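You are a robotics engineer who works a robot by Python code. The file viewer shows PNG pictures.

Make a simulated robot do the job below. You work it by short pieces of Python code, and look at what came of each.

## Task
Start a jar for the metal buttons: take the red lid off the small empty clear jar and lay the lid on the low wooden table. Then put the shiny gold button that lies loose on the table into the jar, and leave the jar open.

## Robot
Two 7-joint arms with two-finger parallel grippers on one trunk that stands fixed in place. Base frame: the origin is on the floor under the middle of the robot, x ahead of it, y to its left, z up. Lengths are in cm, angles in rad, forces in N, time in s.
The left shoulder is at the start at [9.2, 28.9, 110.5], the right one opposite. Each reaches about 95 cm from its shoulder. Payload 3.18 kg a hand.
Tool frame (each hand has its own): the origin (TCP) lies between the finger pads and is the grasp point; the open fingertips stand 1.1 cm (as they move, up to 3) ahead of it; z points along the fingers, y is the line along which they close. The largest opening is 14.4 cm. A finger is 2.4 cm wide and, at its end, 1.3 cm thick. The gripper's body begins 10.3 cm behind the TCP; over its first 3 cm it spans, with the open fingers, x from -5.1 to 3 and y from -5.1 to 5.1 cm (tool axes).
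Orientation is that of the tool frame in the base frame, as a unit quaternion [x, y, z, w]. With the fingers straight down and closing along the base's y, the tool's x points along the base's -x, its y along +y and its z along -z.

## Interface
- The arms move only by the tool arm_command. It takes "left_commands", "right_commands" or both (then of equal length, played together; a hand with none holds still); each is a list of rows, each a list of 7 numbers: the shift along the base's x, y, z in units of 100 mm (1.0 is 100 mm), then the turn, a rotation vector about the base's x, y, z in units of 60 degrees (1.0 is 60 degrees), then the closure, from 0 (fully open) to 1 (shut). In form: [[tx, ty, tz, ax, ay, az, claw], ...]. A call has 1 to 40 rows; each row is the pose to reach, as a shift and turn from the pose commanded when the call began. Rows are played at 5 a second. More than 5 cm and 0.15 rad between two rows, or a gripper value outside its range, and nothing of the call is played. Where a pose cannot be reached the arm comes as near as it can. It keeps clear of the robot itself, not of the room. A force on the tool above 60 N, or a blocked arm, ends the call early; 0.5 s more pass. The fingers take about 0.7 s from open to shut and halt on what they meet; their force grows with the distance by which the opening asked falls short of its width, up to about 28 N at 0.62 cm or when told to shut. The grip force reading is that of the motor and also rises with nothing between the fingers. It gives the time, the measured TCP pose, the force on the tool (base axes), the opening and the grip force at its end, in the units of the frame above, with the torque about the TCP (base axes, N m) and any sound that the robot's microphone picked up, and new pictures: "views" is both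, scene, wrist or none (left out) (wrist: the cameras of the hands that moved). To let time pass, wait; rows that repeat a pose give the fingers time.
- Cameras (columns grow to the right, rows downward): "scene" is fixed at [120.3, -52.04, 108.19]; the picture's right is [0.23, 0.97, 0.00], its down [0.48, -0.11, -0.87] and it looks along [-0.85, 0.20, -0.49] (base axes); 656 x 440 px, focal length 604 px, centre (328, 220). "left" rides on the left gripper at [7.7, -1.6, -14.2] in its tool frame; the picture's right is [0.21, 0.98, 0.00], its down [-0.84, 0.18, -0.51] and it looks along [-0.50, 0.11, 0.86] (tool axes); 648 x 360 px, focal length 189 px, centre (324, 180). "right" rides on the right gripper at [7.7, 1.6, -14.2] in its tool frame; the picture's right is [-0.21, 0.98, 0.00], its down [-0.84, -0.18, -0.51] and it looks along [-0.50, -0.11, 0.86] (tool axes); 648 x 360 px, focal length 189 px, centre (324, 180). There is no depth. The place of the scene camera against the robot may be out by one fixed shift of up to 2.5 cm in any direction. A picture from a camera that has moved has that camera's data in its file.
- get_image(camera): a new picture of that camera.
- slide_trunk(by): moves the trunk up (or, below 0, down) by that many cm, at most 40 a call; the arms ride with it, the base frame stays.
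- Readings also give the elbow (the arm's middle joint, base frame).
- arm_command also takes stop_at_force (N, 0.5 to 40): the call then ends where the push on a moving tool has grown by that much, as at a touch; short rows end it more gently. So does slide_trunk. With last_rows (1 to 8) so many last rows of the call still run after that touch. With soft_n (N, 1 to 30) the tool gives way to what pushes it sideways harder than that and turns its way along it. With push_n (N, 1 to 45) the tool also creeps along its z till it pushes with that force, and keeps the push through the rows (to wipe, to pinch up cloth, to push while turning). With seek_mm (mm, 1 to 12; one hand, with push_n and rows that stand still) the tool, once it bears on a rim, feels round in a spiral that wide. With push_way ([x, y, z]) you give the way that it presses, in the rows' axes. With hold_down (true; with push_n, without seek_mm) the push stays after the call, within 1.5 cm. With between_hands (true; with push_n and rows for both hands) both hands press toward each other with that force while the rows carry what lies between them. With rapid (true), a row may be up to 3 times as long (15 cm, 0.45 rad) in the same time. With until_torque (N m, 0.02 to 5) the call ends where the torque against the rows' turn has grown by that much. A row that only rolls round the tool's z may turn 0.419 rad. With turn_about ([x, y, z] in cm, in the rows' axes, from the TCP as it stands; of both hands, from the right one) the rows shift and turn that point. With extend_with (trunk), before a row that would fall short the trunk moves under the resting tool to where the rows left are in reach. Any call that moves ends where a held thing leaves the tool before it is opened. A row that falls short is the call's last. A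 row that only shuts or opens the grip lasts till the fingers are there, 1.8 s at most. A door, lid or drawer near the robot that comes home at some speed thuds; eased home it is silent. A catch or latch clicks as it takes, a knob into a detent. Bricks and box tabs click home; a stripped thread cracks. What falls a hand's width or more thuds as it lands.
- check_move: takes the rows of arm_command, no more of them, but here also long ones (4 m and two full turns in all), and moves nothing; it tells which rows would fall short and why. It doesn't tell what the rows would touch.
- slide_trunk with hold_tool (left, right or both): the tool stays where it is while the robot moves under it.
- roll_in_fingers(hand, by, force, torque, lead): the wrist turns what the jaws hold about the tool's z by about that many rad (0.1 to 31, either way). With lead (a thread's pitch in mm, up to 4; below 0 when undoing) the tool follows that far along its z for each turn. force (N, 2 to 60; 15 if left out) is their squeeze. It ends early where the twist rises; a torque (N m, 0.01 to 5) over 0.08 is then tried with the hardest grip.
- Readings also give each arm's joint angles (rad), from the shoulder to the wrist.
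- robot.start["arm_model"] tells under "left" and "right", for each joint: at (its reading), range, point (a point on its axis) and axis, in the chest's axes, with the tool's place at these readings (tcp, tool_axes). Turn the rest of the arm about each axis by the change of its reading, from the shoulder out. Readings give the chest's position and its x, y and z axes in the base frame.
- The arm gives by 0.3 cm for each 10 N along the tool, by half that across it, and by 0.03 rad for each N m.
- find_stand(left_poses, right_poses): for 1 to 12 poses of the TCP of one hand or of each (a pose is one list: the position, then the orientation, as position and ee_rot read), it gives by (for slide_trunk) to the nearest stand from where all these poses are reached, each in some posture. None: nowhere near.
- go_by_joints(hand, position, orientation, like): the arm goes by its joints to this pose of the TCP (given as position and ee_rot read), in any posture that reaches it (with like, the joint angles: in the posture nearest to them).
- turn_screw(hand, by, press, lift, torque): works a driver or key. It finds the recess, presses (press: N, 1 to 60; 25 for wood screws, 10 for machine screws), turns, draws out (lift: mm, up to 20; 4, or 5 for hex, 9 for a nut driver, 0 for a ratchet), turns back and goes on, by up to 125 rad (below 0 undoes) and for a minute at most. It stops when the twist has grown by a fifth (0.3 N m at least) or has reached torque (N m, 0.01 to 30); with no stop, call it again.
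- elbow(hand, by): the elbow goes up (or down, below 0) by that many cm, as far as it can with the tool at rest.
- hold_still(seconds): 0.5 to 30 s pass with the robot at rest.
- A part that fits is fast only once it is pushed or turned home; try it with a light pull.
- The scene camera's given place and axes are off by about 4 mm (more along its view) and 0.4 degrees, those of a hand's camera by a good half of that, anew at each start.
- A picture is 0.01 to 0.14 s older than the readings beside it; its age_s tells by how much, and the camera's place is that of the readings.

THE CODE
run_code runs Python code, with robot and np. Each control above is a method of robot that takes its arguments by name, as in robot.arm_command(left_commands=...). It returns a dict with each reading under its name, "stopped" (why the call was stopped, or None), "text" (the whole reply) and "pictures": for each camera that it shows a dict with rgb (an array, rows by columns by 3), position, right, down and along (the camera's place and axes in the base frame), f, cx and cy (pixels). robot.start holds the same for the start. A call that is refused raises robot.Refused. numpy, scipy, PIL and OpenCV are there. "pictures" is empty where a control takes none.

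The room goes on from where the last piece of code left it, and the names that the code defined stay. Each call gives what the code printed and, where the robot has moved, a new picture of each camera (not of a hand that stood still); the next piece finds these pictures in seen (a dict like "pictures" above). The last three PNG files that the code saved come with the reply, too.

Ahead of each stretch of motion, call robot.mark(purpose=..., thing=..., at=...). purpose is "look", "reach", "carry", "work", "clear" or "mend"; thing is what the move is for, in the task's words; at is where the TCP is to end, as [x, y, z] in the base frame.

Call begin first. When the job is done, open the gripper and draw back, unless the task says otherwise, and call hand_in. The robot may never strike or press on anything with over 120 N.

Request:
begin()

```text
The code runs in /workdir/runs/start0.
t: 0.0
left_position: [57.02, -3.69, 86.74]
left_ee_rot: [-0.001, 1.0, -0.001, 0.001]
left_wrist_force: [0.2, 0.5, 0.3]
left_wrist_torque: [0.0, 0.01, -0.02]
left_gripper_width: 14.42
left_finger_force: 0.0
left_joint angles: [1.887, 0.063, -1.688, 1.389, -1.997, 1.789, -2.384]
left_elbow: [45.45, 27.87, 114.2]
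right_position: [32.58, -44.3, 86.37]
right_ee_rot: [0.0, 1.0, 0.0, 0.0]
right_wrist_force: [0.2, -0.4, -0.1]
right_wrist_torque: [0.03, 0.02, -0.01]
right_gripper_width: 14.34
right_finger_force: 0.0
right_joint angles: [0.318, 2.218, -0.428, 2.505, 2.084, -1.063, 0.96]
right_elbow: [9.41, -58.75, 131.63]
trunk travel left (down, up): [-18.8, 18.1]
chest position: [7.16, -0.02, 110.94]
chest axes: [[0.9797, 0.0002, -0.2006], [-0.0002, 1.0, 0.0], [0.2006, 0.0, 0.9797]]
at 0 s; pictures: scene, right, left
```

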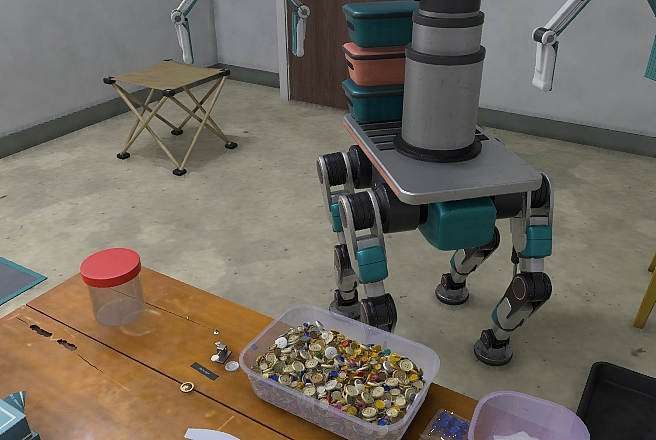

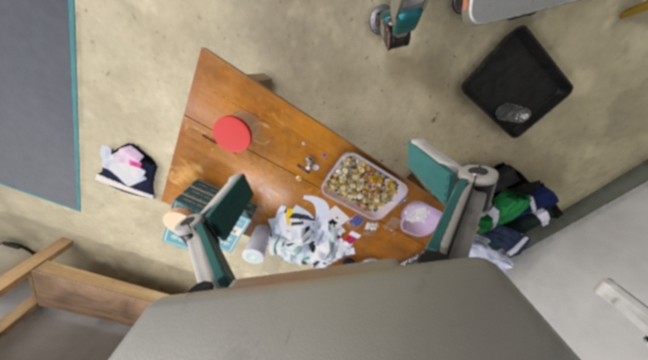

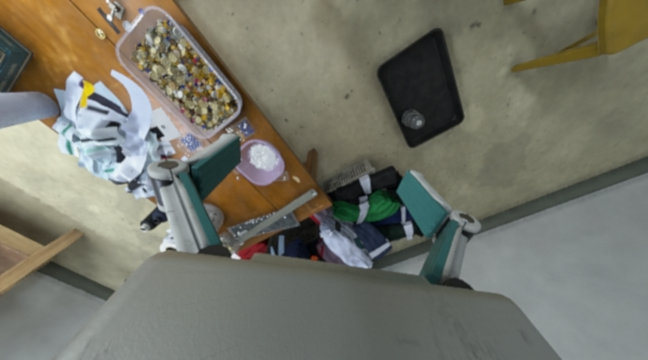

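```python
from PIL import Image
import cv2
S=robot.start
print(S.keys())
print(S['text'])
P0=S['pictures']
for k,p in P0.items():
    print(k,{a:(b if a!='rgb' else b.shape) for a,b in p.items()})
print(S['arm_model'])
def crop(p,box,sc,name):
    im=Image.fromarray(p['rgb'] if isinstance(p,dict) else p).crop(box)
    im=im.resize((int(im.width*sc),int(im.height*sc)),Image.BICUBIC); im.save(name)
crop(P0['scene'],(0,220,330,440),4,'a.png')
crop(P0['right'],(150,30,450,290),4,'b.png')
crop(P0['left'],(0,0,340,270),4,'c.png')
```

```text
dict_keys(['stopped', 'text', 't', 'left_position', 'left_ee_rot', 'left_wrist_force', 'left_wrist_torque', 'left_gripper_width', 'left_finger_force', 'left_joint angles', 'left_elbow', 'right_position', 'right_ee_rot', 'right_wrist_force', 'right_wrist_torque', 'right_gripper_width', 'right_finger_force', 'right_joint angles', 'right_elbow', 'trunk travel left (down, up)', 'chest position', 'chest axes', 'pictures', 'arm_model'])
t: 0.0
left_position: [57.02, -3.69, 86.74]
left_ee_rot: [-0.001, 1.0, -0.001, 0.001]
left_wrist_force: [0.2, 0.5, 0.3]
left_wrist_torque: [0.0, 0.01, -0.02]
left_gripper_width: 14.42
left_finger_force: 0.0
left_joint angles: [1.887, 0.063, -1.688, 1.389, -1.997, 1.789, -2.384]
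left_elbow: [45.45, 27.87, 114.2]
right_position: [32.58, -44.3, 86.37]
right_ee_rot: [0.0, 1.0, 0.0, 0.0]
right_wrist_force: [0.2, -0.4, -0.1]
right_wrist_torque: [0.03, 0.02, -0.01]
right_gripper_width: 14.34
right_finger_force: 0.0
right_joint angles: [0.318, 2.218, -0.428, 2.505, 2.084, -1.063, 0.96]
right_elbow: [9.41, -58.75, 131.63]
trunk travel left (down, up): [-18.8, 18.1]
chest position: [7.16, -0.02, 110.94]
chest axes: [[0.9797, 0.0002, -0.2006], [-0.0002, 1.0, 0.0], [0.2006, 0.0, 0.9797]]
scene {'position': array([120.3 , -52.04, 108.19]), 'right': array([0.2315, 0.9728, 0.    ]), 'down': array([ 0.4785, -0.1139, -0.8707]), 'along': array([-0.847 ,  0.2016, -0.4918]), 'f': 604.4, 'cx': 328.0, 'cy': 220.0, 'age_s': 0.097, 'rgb': (440, 656, 3)}
right {'position': array([ 24.74, -42.51, 100.65]), 'right': array([2.077e-01, 9.782e-01, 5.000e-04]), 'down': array([ 0.8433, -0.1793,  0.5067]), 'along': array([ 0.4957, -0.1048, -0.8621]), 'f': 188.8, 'cx': 324.0, 'cy': 180.0, 'age_s': 0.04, 'rgb': (360, 648, 3)}
left {'position': array([ 49.36,  -5.16, 100.93]), 'right': array([-2.119e-01,  9.773e-01,  1.000e-04]), 'down': array([0.8418, 0.1825, 0.5079]), 'along': array([ 0.4964,  0.1076, -0.8614]), 'f': 188.8, 'cx': 324.0, 'cy': 180.0, 'age_s': 0.037, 'rgb': (360, 648, 3)}
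{'left': {'at': [1.88635, 0.06248, -1.68791, 1.38928, -1.99735, 1.78931, -2.38325], 'range': [[-1.15192, 2.96706], [-0.40143, 2.56563], [-2.56563, 2.56563], [0.03491, 2.51327], [-2.86234, 2.86234], [-2.86234, 2.86234], [-3.00197, 3.00197]], 'point': [[2.0, 21.56, 0.0], [2.0, 28.86, 0.0], [12.36, 29.54, 3.38], [36.83, 28.03, 10.99], [42.55, 18.42, 11.62], [48.6, -3.59, 10.84], [49.71, -3.6, 5.45]], 'axis': [[0.0, -1.0, 0.0], [-0.3103, 0.0, 0.9506], [-0.9488, -0.0625, -0.3097], [0.3013, 0.1166, -0.9464], [-0.265, 0.9636, 0.0344], [0.4816, 0.6297, 0.6095], [-0.2017, 0.0005, 0.9794]], 'slides': [False, False, False, False, False, False, False], 'tcp': [53.66, -3.61, -13.75], 'tool_axes': [[-0.9794, -0.0014, -0.2017], [-0.0012, 1.0, -0.0008], [0.2017, -0.0005, -0.9794]]}, 'right': {'at': [0.31765, 2.21849, -0.42691, 2.50507, 2.08322, -1.06325, 0.96011], 'range': [[-1.15192, 2.96706], [-0.40143, 2.56563], [-2.56563, 2.56563], [0.03491, 2.51327], [-2.86234, 2.86234], [-2.86234, 2.86234], [-3.00197, 3.00197]], 'point': [[2.0, -21.56, 0.0], [2.0, -28.86, 0.0], [-0.06, -37.57, 6.26], [-1.83, -58.67, 20.77], [8.07, -55.48, 16.62], [24.67, -44.22, 5.69], [25.78, -44.22, 0.3]], 'axis': [[0.0, -1.0, 0.0], [-0.95, 0.0, -0.3124], [-0.1885, -0.7974, 0.5732], [0.1666, 0.5492, 0.8189], [0.7268, 0.4928, -0.4784], [0.7957, -0.496, -0.3476], [0.2008, 0.0002, -0.9796]], 'slides': [False, False, False, False, False, False, False], 'tcp': [29.71, -44.21, -18.9], 'tool_axes': [[-0.9796, -0.0005, -0.2008], [-0.0006, 1.0, 0.0001], [0.2008, 0.0002, -0.9796]]}}
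at 0 s; pictures: a.png, b.png, c.png
```

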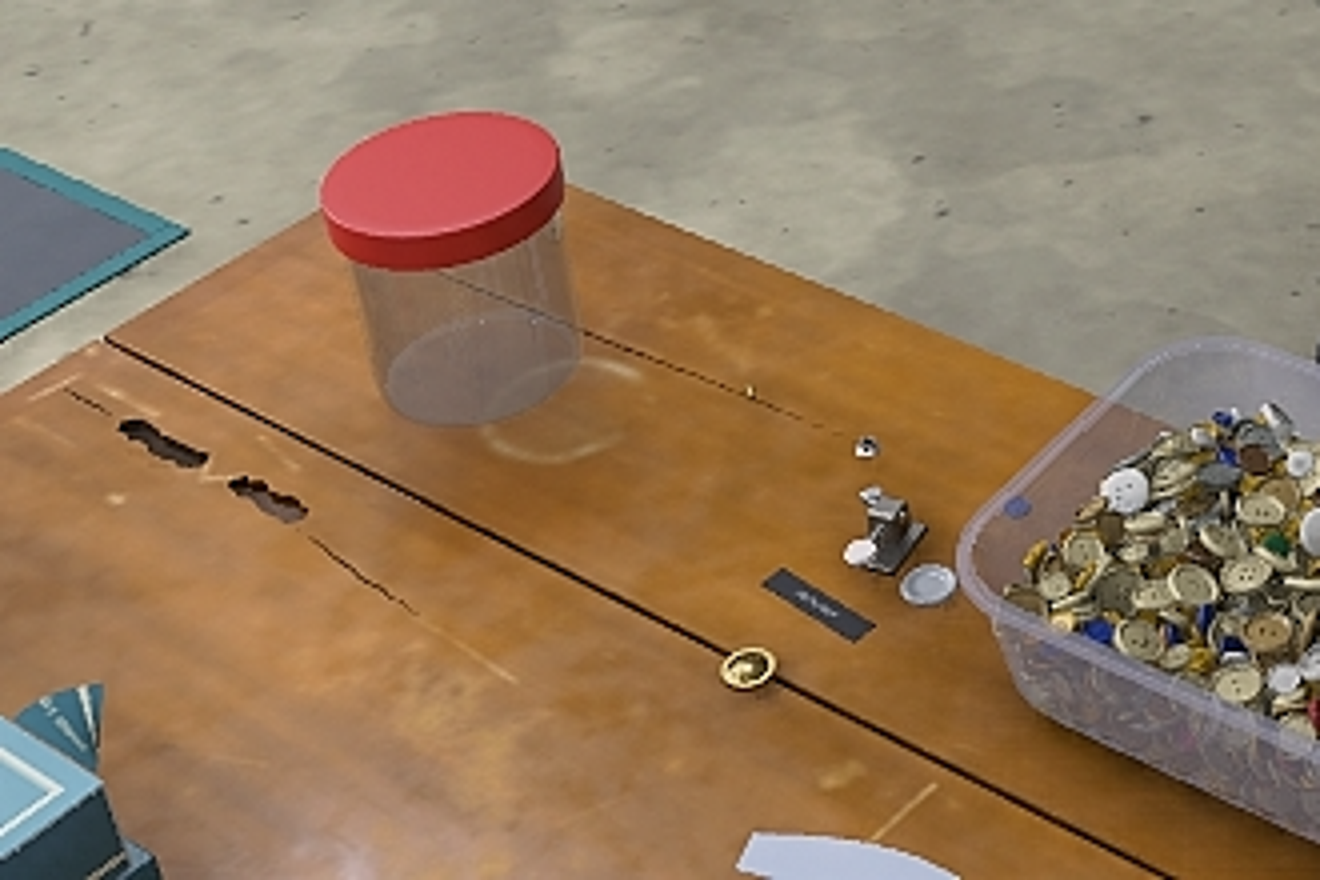

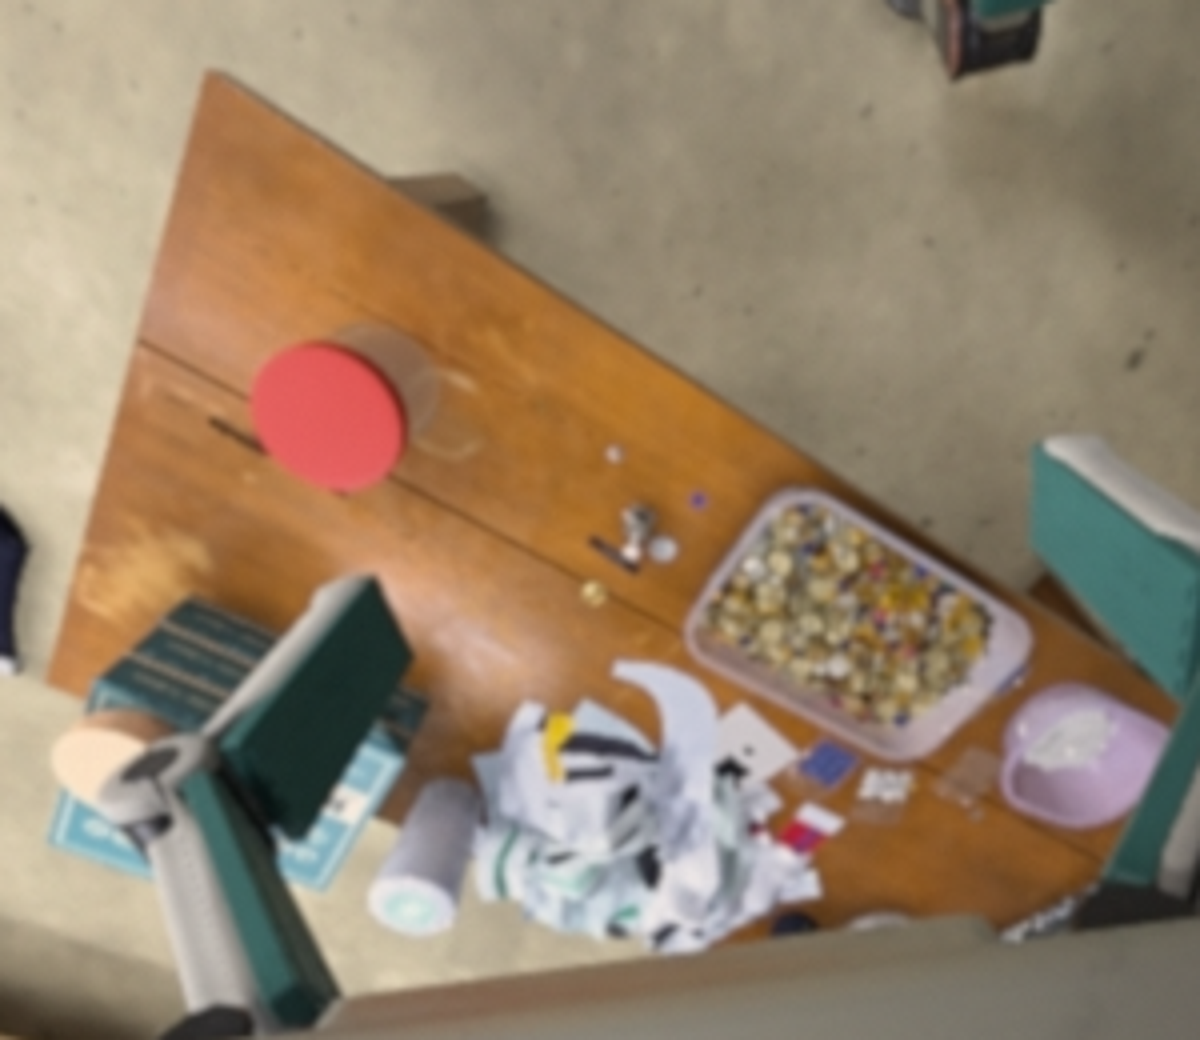

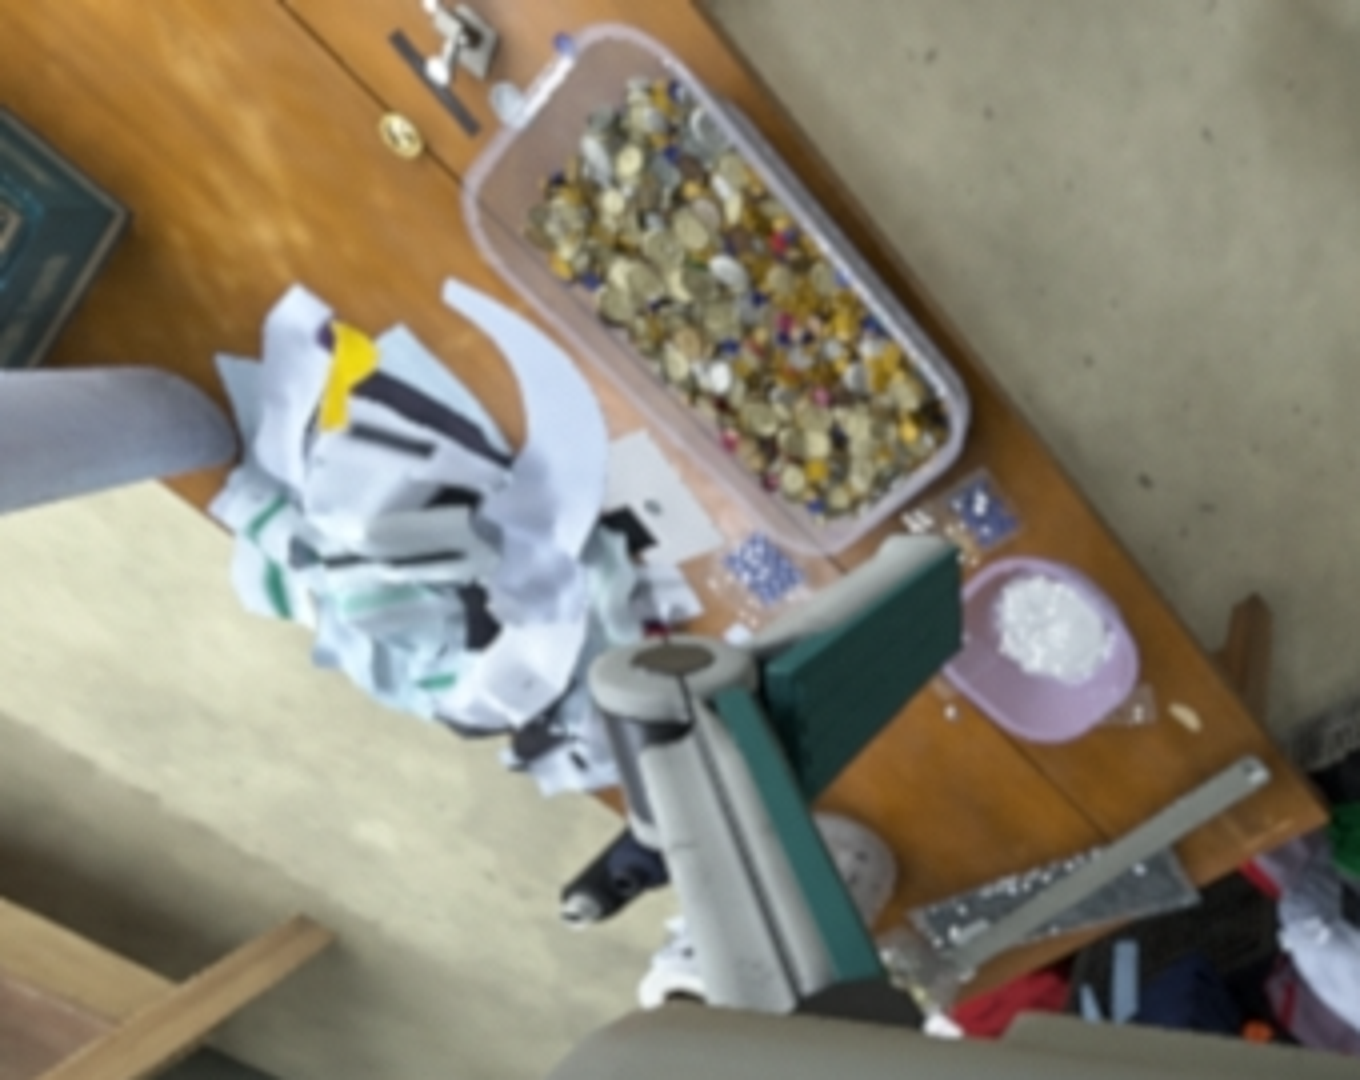

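```python
def ray(p,u,v):
    d=p['along']+p['right']*(u-p['cx'])/p['f']+p['down']*(v-p['cy'])/p['f']
    return np.array(p['position'],float),d/np.linalg.norm(d)
def tri(obs):
    A=np.zeros((3,3));b=np.zeros(3);R=[]
    for p,u,v in obs:
        o,d=ray(p,u,v);M=np.eye(3)-np.outer(d,d);A+=M;b+=M@o;R.append((o,M))
    X=np.linalg.solve(A,b)
    return X.round(2),[round(float(np.linalg.norm(M@(X-o))),2) for o,M in R]
def onz(p,u,v,z):
    o,d=ray(p,u,v);return o+d*(z-o[2])/d[2]
def proj(p,X):
    d=np.asarray(X,float)-p['position'];w=d@p['along']
    return np.stack([p['cx']+p['f']*(d@p['right'])/w,p['cy']+p['f']*(d@p['down'])/w],-1)
s,r,l=P0['scene'],P0['right'],P0['left']
F={'gold':[(187,387),(298.5,178.5),(100.25,33.75)],
'grey':[(928/4,220+584/4),(150+663/4,30+549/4),(511/4,103/4)],
'blue':[(1017/4,220+507/4),(150+699/4,30+499/4),(565/4,44/4)],
'white':[(860/4,220+552/4),(150+631/4,30+551/4),(438/4,70/4)],
'lid':[(110.3,263.5),(231.5,134.3),None],
'seamend':[(106/4,220+339/4),(150+139/4,30+341/4),None],
'snap':[(866/4,220+447/4),(150+614/4,30+454/4),None]}
for k,v in F.items():
    obs=[(c,*uv) for c,uv in zip((s,r,l),v) if uv]
    print(k,tri(obs), tri(obs[1:]) if len(obs)==3 else '', tri(obs[:2]))
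```

```text
gold (array([ 53.92, -57.33,  45.52]), [0.57, 0.2, 0.5]) (array([ 53.6 , -57.24,  46.21]), [0.11, 0.11]) (array([ 54.19, -57.23,  45.31]), [0.32, 0.32])
grey (array([ 51.03, -50.69,  45.43]), [0.58, 0.22, 0.54]) (array([ 50.71, -50.66,  46.16]), [0.15, 0.15]) (array([ 51.33, -50.58,  45.21]), [0.3, 0.3])
blue (array([ 47.5 , -46.96,  45.35]), [0.59, 0.14, 0.52]) (array([ 47.23, -47.  ,  46.02]), [0.06, 0.06]) (array([ 47.71, -46.81,  45.06]), [0.3, 0.3])
white (array([ 50.18, -53.04,  46.73]), [0.6, 0.15, 0.49]) (array([ 49.91, -53.05,  47.34]), [0.04, 0.04]) (array([ 50.38, -52.92,  46.44]), [0.33, 0.33])
lid (array([ 33.61, -67.45,  54.68]), [0.26, 0.26])  (array([ 33.61, -67.45,  54.68]), [0.26, 0.26])
seamend (array([ 27.64, -83.29,  44.87]), [0.31, 0.31])  (array([ 27.64, -83.29,  44.87]), [0.31, 0.31])
snap (array([ 42.72, -52.32,  45.08]), [0.39, 0.39])  (array([ 42.72, -52.32,  45.08]), [0.39, 0.39])
at 0 s; pictures: none, as the robot has not moved
```

```python
def avg(cam,n=8):
    ps=[robot.get_image(camera=cam)['pictures'][cam] for _ in range(n)]
    p=dict(ps[-1]);p['rgb']=np.mean([q['rgb'].astype(float) for q in ps],0).round().astype(np.uint8);return p
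s=avg('scene');r=avg('right');l=avg('left')
crop(s,(65,235,165,335),10,'a.png')
crop(r,(195,95,275,170),12,'b.png')
crop(s,(165,330,255,410),12,'c.png')
from scipy.spatial.transform import Rotation as Rot
def quat(z,y):
    z=np.array(z,float);z/=np.linalg.norm(z);y=np.array(y,float);y-=z*(y@z);y/=np.linalg.norm(y)
    return Rot.from_matrix(np.c_[np.cross(y,z),y,z]).as_quat()
print(robot.find_stand(right_poses=[[33.6,-67.5,54.5,0,1,0,0],[53.8,-57.3,47.5,0,1,0,0]])['text'])
for z in ([0,-1,-1],[0,-1,-.4],[0.2,-1,-.5]):
    print(robot.find_stand(left_poses=[[33.6,-67.5,50]+list(quat(z,[1,0,0]))])['text'])
    print(robot.find_stand(left_poses=[[33.6,-67.5,50]+list(quat(z,[-1,0,0]))])['text'])
```

```text
by: -10.0
by: None
by: None
by: None
by: None
by: None
by: None
at 0 s; pictures: scene, a.png, b.png, c.png
```

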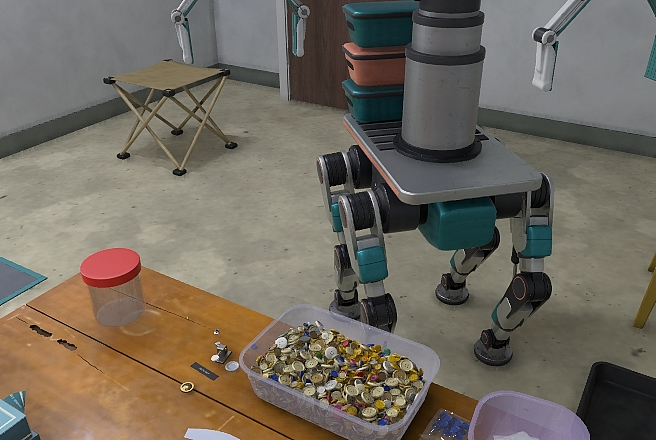

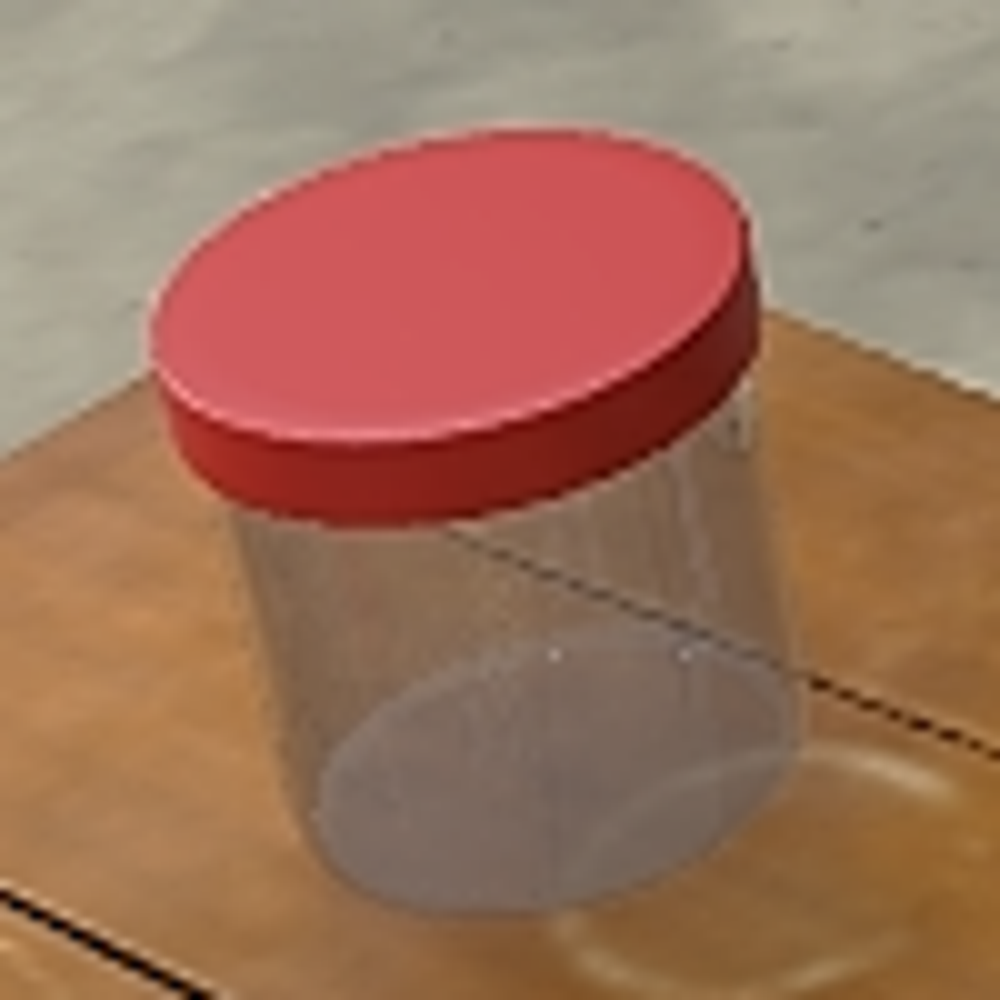

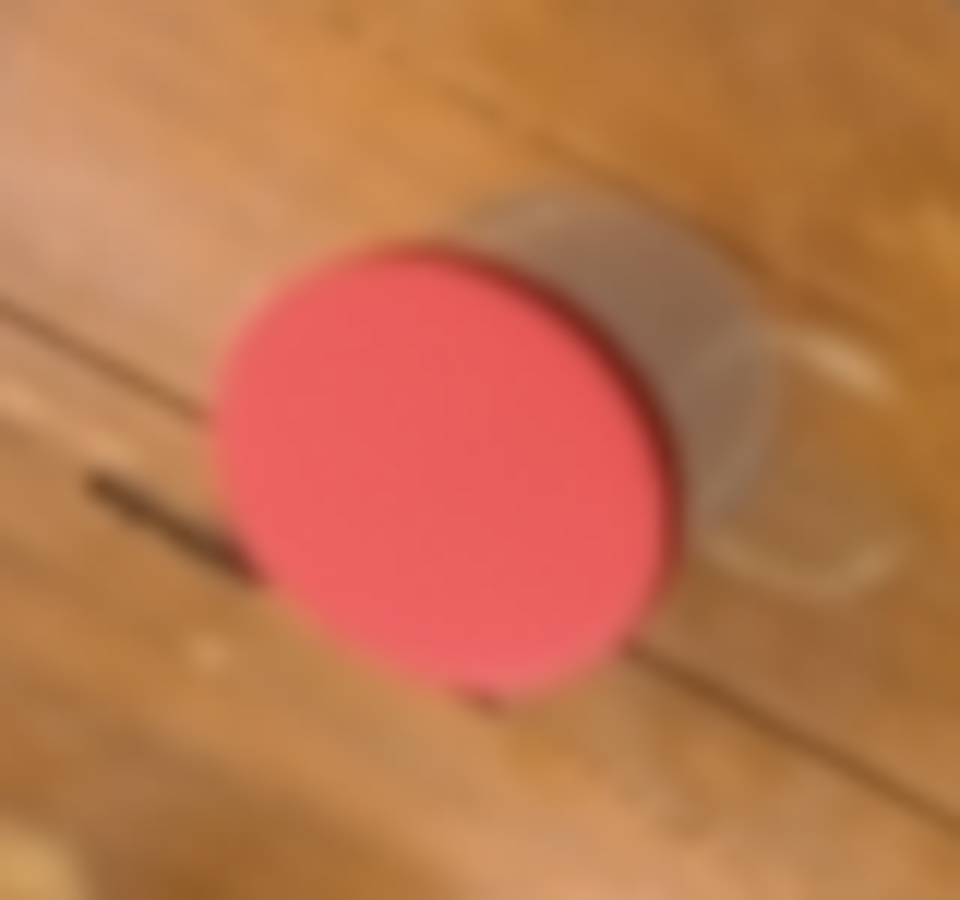

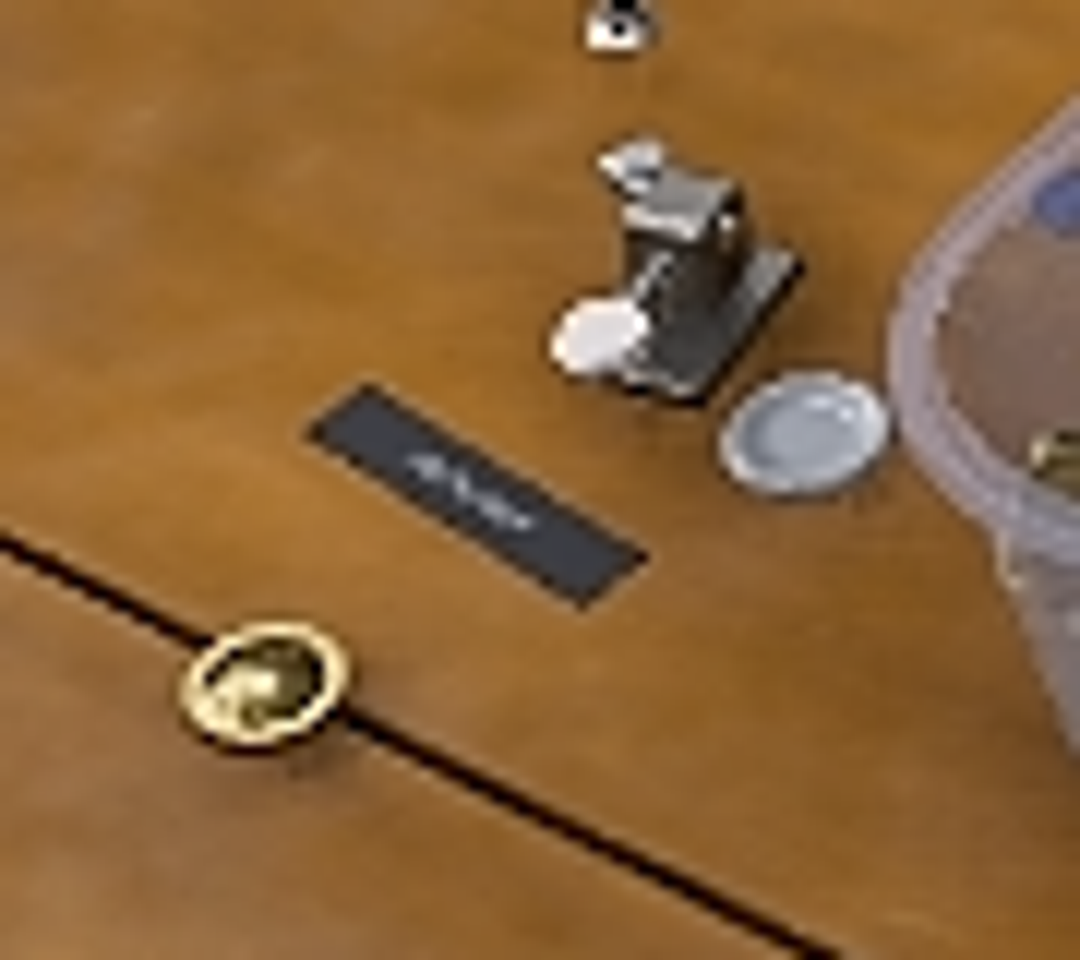

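```python
from scipy.optimize import least_squares
# bundle: scene shift + small rotations with priors
def mod(p,dt,dr):
    q=dict(p);R=Rot.from_rotvec(dr).as_matrix()
    q['position']=p['position']+dt
    for k in('right','down','along'):q[k]=R@p[k]
    return q
names=list(F)
def res(x):
    cs=[mod(s,x[0:3],x[3:6]),mod(r,x[6:9],x[9:12]),mod(l,x[12:15],x[15:18])]
    e=list(x[0:3]/1.3)+list(x[3:6]/.005)+list(x[6:9]/.15)+list(x[9:12]/.003)+list(x[12:15]/.15)+list(x[15:18]/.003)
    for i,k in enumerate(names):
        for c,uv in zip(cs,F[k]):
            if uv:e+=list((proj(c,x[18+3*i:21+3*i])-uv)/.4)
    return np.array(e)
x0=np.r_[np.zeros(18),np.concatenate([tri([(c,*uv) for c,uv in zip((s,r,l),F[k]) if uv])[0] for k in names])]
o=least_squares(res,x0);x=o.x
print(x[:18].round(3),o.cost);print({k:x[18+3*i:21+3*i].round(2) for i,k in enumerate(names)})
s2=mod(s,x[0:3],x[3:6]);r2=mod(r,x[6:9],x[9:12])
def circ(pts):
    pts=np.array(pts)[:,:2];A=np.c_[2*pts,np.ones(len(pts))];c=np.linalg.lstsq(A,(pts**2).sum(1),rcond=None)[0]
    R=np.sqrt(c[2]+c[0]**2+c[1]**2);return c[:2].round(2),round(R,2),np.std(np.linalg.norm(pts-c[:2],axis=1)).round(2)
top_s=[(65+a/10,235+b/10) for a,b in[(149,335),(185,257),(290,183),(410,140),(540,123),(660,143),(735,195),(747,240),(705,315),(600,388),(480,428),(350,442),(230,423),(170,385)]]
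top_r=[(195+a/12,95+b/12) for a,b in[(212,430),(240,335),(320,265),(420,250),(520,290),(610,370),(665,480),(655,600),(590,675),(510,697),(400,672),(300,615),(240,540)]]
for z in(54,54.5,55,55.5,56):
    print(z,circ([onz(s2,*q,z) for q in top_s]),circ([onz(r2,*q,z) for q in top_r]))
bot_s=[(65+a/10,235+b/10) for a,b in[(305,820),(350,890),(480,922),(600,902),(720,848),(795,770),(805,710)]]
for z in (45,45.5,46):print('bot',z,circ([onz(s2,*q,z) for q in bot_s]))
lb=[(65+a/10,235+b/10) for a,b in[(172,440),(230,505),(370,532),(500,513),(620,472),(720,405),(763,335)]]
for z in (53,53.5,54):print('lidbot',z,circ([onz(s2,*q,z) for q in lb]))
def plan(p,z,xr,yr,sc,name):
    xs=np.arange(xr[0],xr[1],1/sc);ys=np.arange(yr[0],yr[1],1/sc)
    X,Y=np.meshgrid(xs,ys,indexing='ij');uv=proj(p,np.stack([X,Y,np.full_like(X,z)],-1))-.5
    im=cv2.remap(p['rgb'],uv[...,0].astype('f4'),uv[...,1].astype('f4'),cv2.INTER_CUBIC)
    st=10 if sc<30 else 2
    for a in range(int(np.ceil(xr[0]/st)*st),int(xr[1]),st):
        v=int((a-xr[0])*sc);cv2.line(im,(0,v),(im.shape[1],v),(255,255,255),1);cv2.putText(im,f'x{a}',(2,v+14),0,.5,(0,255,255),1)
    for a in range(int(np.ceil(yr[0]/st)*st),int(yr[1]),st):
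        u=int((a-yr[0])*sc);cv2.line(im,(u,0),(u,im.shape[0]),(255,255,255),1);cv2.putText(im,f'y{a}',(u+2,30),0,.5,(0,255,255),1)
    Image.fromarray(im).save(name)
plan(s2,45.7,(0,85),(-105,-30),12,'a.png');plan(r2,45.7,(0,85),(-105,-30),12,'b.png')
```

```text
[-1.316e+00 -3.580e-01 -1.350e-01 -1.000e-03  1.000e-03  1.000e-03
 -3.200e-02 -6.000e-03  2.000e-03  0.000e+00  1.000e-03 -0.000e+00
  5.000e-02  1.100e-02 -1.000e-03  0.000e+00 -1.000e-03  1.000e-03] 2.6601681700334288
{'gold': array([ 53.7 , -57.34,  45.99]), 'grey': array([ 50.8 , -50.79,  45.87]), 'blue': array([ 47.31, -47.08,  45.81]), 'white': array([ 50.  , -53.09,  47.19]), 'lid': array([ 33.43, -67.49,  55.22]), 'seamend': array([ 27.49, -83.16,  45.5 ]), 'snap': array([ 42.38, -52.46,  45.79])}
54 (array([ 31.16, -67.91]), np.float64(4.62), np.float64(0.04)) (array([ 33.96, -68.11]), np.float64(4.7), np.float64(0.07))
54.5 (array([ 31.97, -67.76]), np.float64(4.57), np.float64(0.04)) (array([ 33.86, -67.84]), np.float64(4.65), np.float64(0.07))
55 (array([ 32.78, -67.62]), np.float64(4.53), np.float64(0.04)) (array([ 33.76, -67.56]), np.float64(4.6), np.float64(0.07))
55.5 (array([ 33.6 , -67.48]), np.float64(4.49), np.float64(0.04)) (array([ 33.66, -67.29]), np.float64(4.55), np.float64(0.06))
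56 (array([ 34.41, -67.33]), np.float64(4.45), np.float64(0.04)) (array([ 33.56, -67.01]), np.float64(4.5), np.float64(0.06))
bot 45 (array([ 32.43, -67.67]), np.float64(4.03), np.float64(0.03))
bot 45.5 (array([ 33.11, -67.55]), np.float64(4.0), np.float64(0.03))
bot 46 (array([ 33.8 , -67.43]), np.float64(3.97), np.float64(0.03))
lidbot 53 (array([ 32.18, -67.77]), np.float64(4.6), np.float64(0.05))
lidbot 53.5 (array([ 32.97, -67.63]), np.float64(4.56), np.float64(0.05))
lidbot 54 (array([ 33.76, -67.49]), np.float64(4.52), np.float64(0.05))
at 0 s; pictures: a.png, b.png
```

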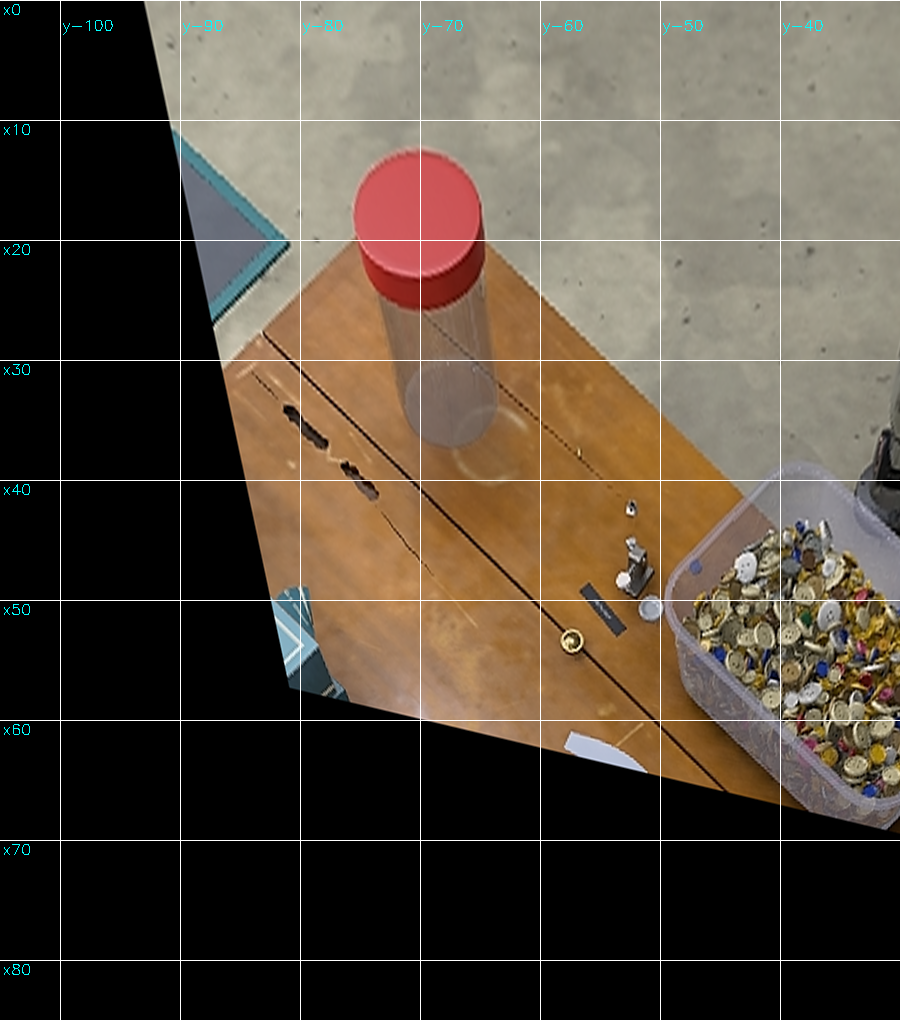

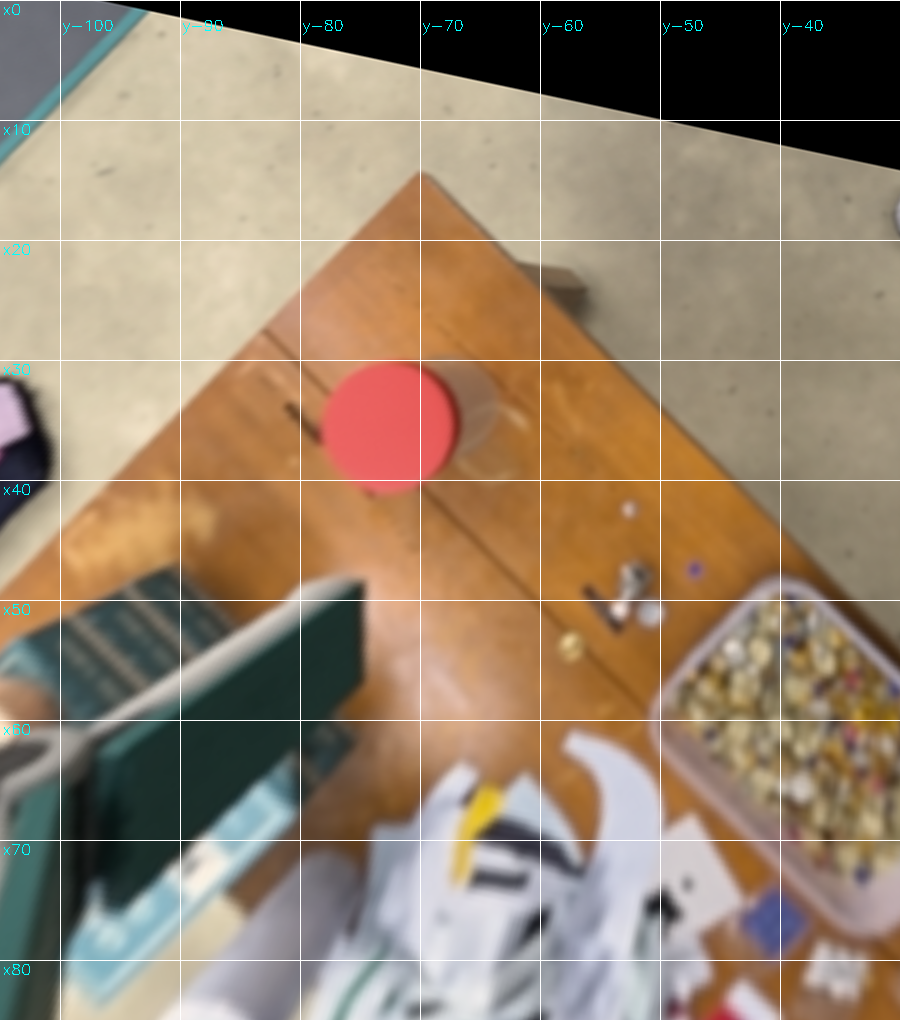

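```python
Q0=Rot.from_quat([0,1,0,0])
def qy(deg): return Rot.from_euler('z',deg,degrees=True)*Q0
for yaw in (0,-25,-40,-55):
    q=list(qy(yaw).as_quat())
    print(yaw,robot.find_stand(right_poses=[[33.65,-67.4,63]+q,[33.65,-67.4,56]+q,[47,-70,46.5]+q,[53.7,-57.3,48]+q,[33.65,-67.4,51]+q])['text'])
cmd={'p':np.array(S['right_position'],float),'R':Rot.from_quat(S['right_ee_rot']),'c':0.0}
def row(p,R,c):
    return list((np.array(p)-cmd['p'])/10)+list((R*cmd['R'].inv()).as_rotvec()/(np.pi/3))+[float(c)]
print(robot.check_move(right_commands=[row([33.65,-67.4,63],qy(-40),.2),row([33.65,-67.4,56],qy(-40),.2),row([47,-70,46.5],qy(-40),.2),row([53.7,-57.3,48],qy(-40),.2)])['text'])
```

```text
0 by: -10.0
-25 by: -10.0
-40 by: -10.0
-55 by: -10.0
every row is in reach
at 0 s; pictures: scene
```

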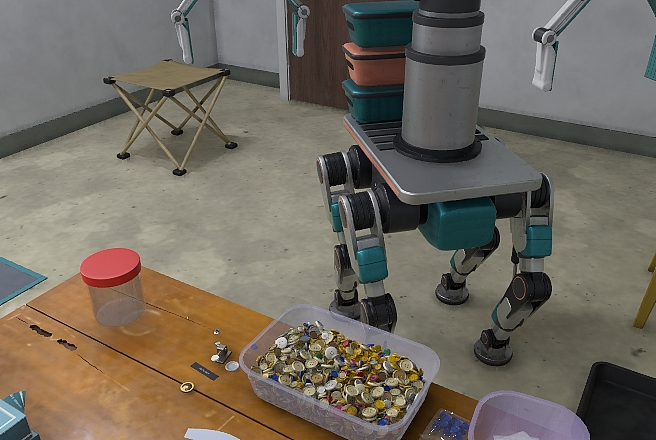

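```python
from scipy.spatial.transform import Slerp
from scipy.interpolate import PchipInterpolator
def show(o):
    print('stopped:',o['stopped']);print('\n'.join(t for t in o['text'].split('\n') if not t.startswith('left')))
def sync(o):
    cmd['p']=np.array(o['right_position'],float);cmd['R']=Rot.from_quat(o['right_ee_rot'])
def path(pts,R=None,c=None,n=10,cwin=(0,1),rwin=(0,1)):
    R=cmd['R'] if R is None else R;c=cmd['c'] if c is None else c
    P=np.array([cmd['p']]+[np.array(p,float) for p in pts]);d=np.r_[0,np.cumsum(np.linalg.norm(np.diff(P,axis=0),axis=1))];d/=d[-1]
    f=PchipInterpolator(d,P);sl=Slerp([0,1],Rot.concatenate([cmd['R'],R]));rows=[]
    for i in range(1,n+1):
        t=i/n;u=.3*t+.7*(3*t*t-2*t**3);u=min(u,1)
        w=lambda win:float(np.clip((u-win[0])/(win[1]-win[0]),0,1))
        rows.append(row(f(u),sl(w(rwin)),cmd['c']+(c-cmd['c'])*w(cwin)))
    return rows,(P[-1],R,c)
def go(pl,**k):
    rows,(p,R,c)=pl
    o=robot.arm_command(right_commands=rows,**k)
    cmd.update(p=np.array(p,float),R=R,c=c)
    if o['stopped']:sync(o)
    show(o);return o
RG=qy(-40)
robot.mark(purpose='reach',thing='red lid',at=[33.65,-67.4,56.0])
o=robot.slide_trunk(by=-12);print(o['text']);sync(o)
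pl=path([[33.5,-64,67.5],[33.65,-67.4,61.5]],RG,0.2,n=10)
ck=robot.check_move(right_commands=pl[0]);print(ck['text'])
if 'every row' in ck['text']: o=go(pl)
```

```text
t: 2.2
left_position: [57.04, -3.62, 74.75]
left_ee_rot: [-0.001, 1.0, 0.0, 0.001]
left_wrist_force: [-0.3, 0.1, -1.0]
left_wrist_torque: [-0.01, 0.01, -0.04]
left_gripper_width: 14.42
left_finger_force: 0.1
left_joint angles: [2.435, 0.098, -1.768, 1.674, -1.85, 1.651, -2.105]
left_elbow: [52.52, 29.31, 105.74]
right_position: [28.53, -44.22, 66.45]
right_ee_rot: [0.0, 0.979, 0.0, -0.204]
right_wrist_force: [0.3, 0.4, 0.2]
right_wrist_torque: [0.0, 0.01, 0.01]
right_gripper_width: 14.34
right_finger_force: 0.0
right_joint angles: [0.281, 2.307, -0.433, 2.51, 2.091, -0.944, 0.888]
right_elbow: [27.59, -56.85, 118.82]
trunk travel left (down, up): [-6.8, 30.1]
chest position: [15.25, 0.06, 98.88]
chest axes: [[0.8086, 0.0, -0.5883], [0.0, 1.0, 0.0], [0.5883, 0.0, 0.8086]]
the right hand was carried 4.0 cm aside
every row is in reach
stopped: None
t: 4.6
right_position: [33.6, -67.55, 61.43]
right_ee_rot: [0.34, 0.94, 0.003, -0.003]
right_wrist_force: [0.2, -0.2, -0.1]
right_wrist_torque: [0.0, 0.02, -0.01]
right_gripper_width: 11.64
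right_finger_force: 0.0
right_joint angles: [0.684, 2.149, -1.096, 1.979, 2.197, -0.585, 0.593]
right_elbow: [17.59, -60.89, 115.05]
right joints allow a turn about the tool's z of: [2.967, -3.84]
trunk travel left (down, up): [-6.8, 30.1]
chest position: [15.24, 0.07, 98.88]
chest axes: [[0.8085, -0.0001, -0.5884], [0.0, 1.0, -0.0001], [0.5884, 0.0, 0.8085]]
at 5 s; pictures: scene, right, left
```

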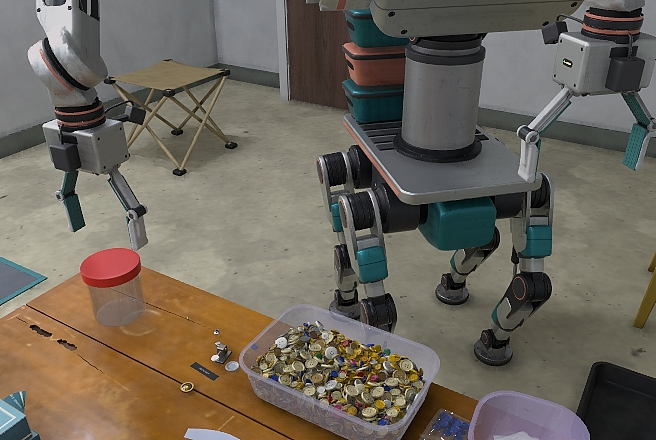

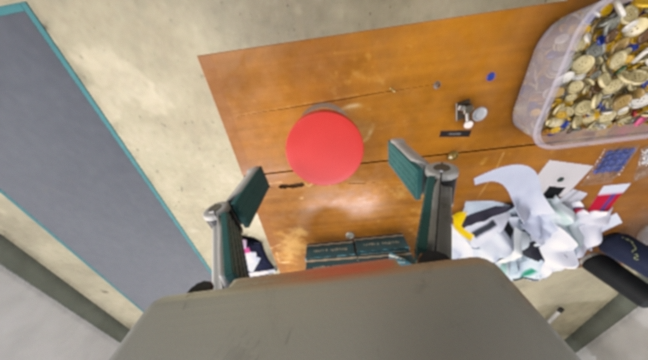

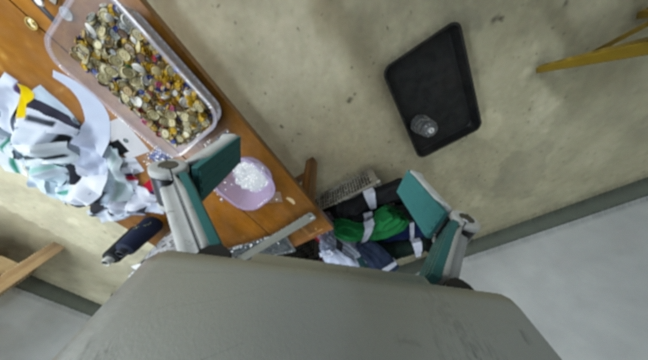

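```python
sB=avg('scene',4);rB=avg('right',4);lB=avg('left',4);oB=o
print({a:b for a,b in rB.items() if a!='rgb'})
crop(rB,(220,60,520,240),5,'a.png')
crop(sB,(40,170,180,340),7,'b.png')
crop(lB,(0,0,120,90),8,'c.png')
def redcont(p):
    im=cv2.resize(p['rgb'],None,fx=4,fy=4,interpolation=cv2.INTER_CUBIC).astype(float)
    m=((im[...,0]>1.7*im[...,1])&(im[...,1]-im[...,2]<20)&(im[...,0]>120)).astype('u1')
    cs,_=cv2.findContours(m,cv2.RETR_EXTERNAL,cv2.CHAIN_APPROX_NONE);c=max(cs,key=cv2.contourArea)[:,0]
    return (c[::5]+.5)/4
cB=redcont(rB)
for z in(55,55.5,56):print(z,circ([onz(rB,*q,z) for q in cB]))
```

```text
{'position': array([ 28.6 , -61.45,  75.7 ]), 'right': array([0.7857, 0.6185, 0.0038]), 'down': array([ 0.5333, -0.6806,  0.5023]), 'along': array([ 0.3133, -0.3926, -0.8647]), 'f': 188.8, 'cx': 324.0, 'cy': 180.0, 'age_s': 0.022}
55 (array([ 33.82, -67.81]), np.float64(4.51), np.float64(0.07))
55.5 (array([ 33.69, -67.65]), np.float64(4.4), np.float64(0.07))
56 (array([ 33.57, -67.5 ]), np.float64(4.29), np.float64(0.07))
at 5 s; pictures: a.png, b.png, c.png
```

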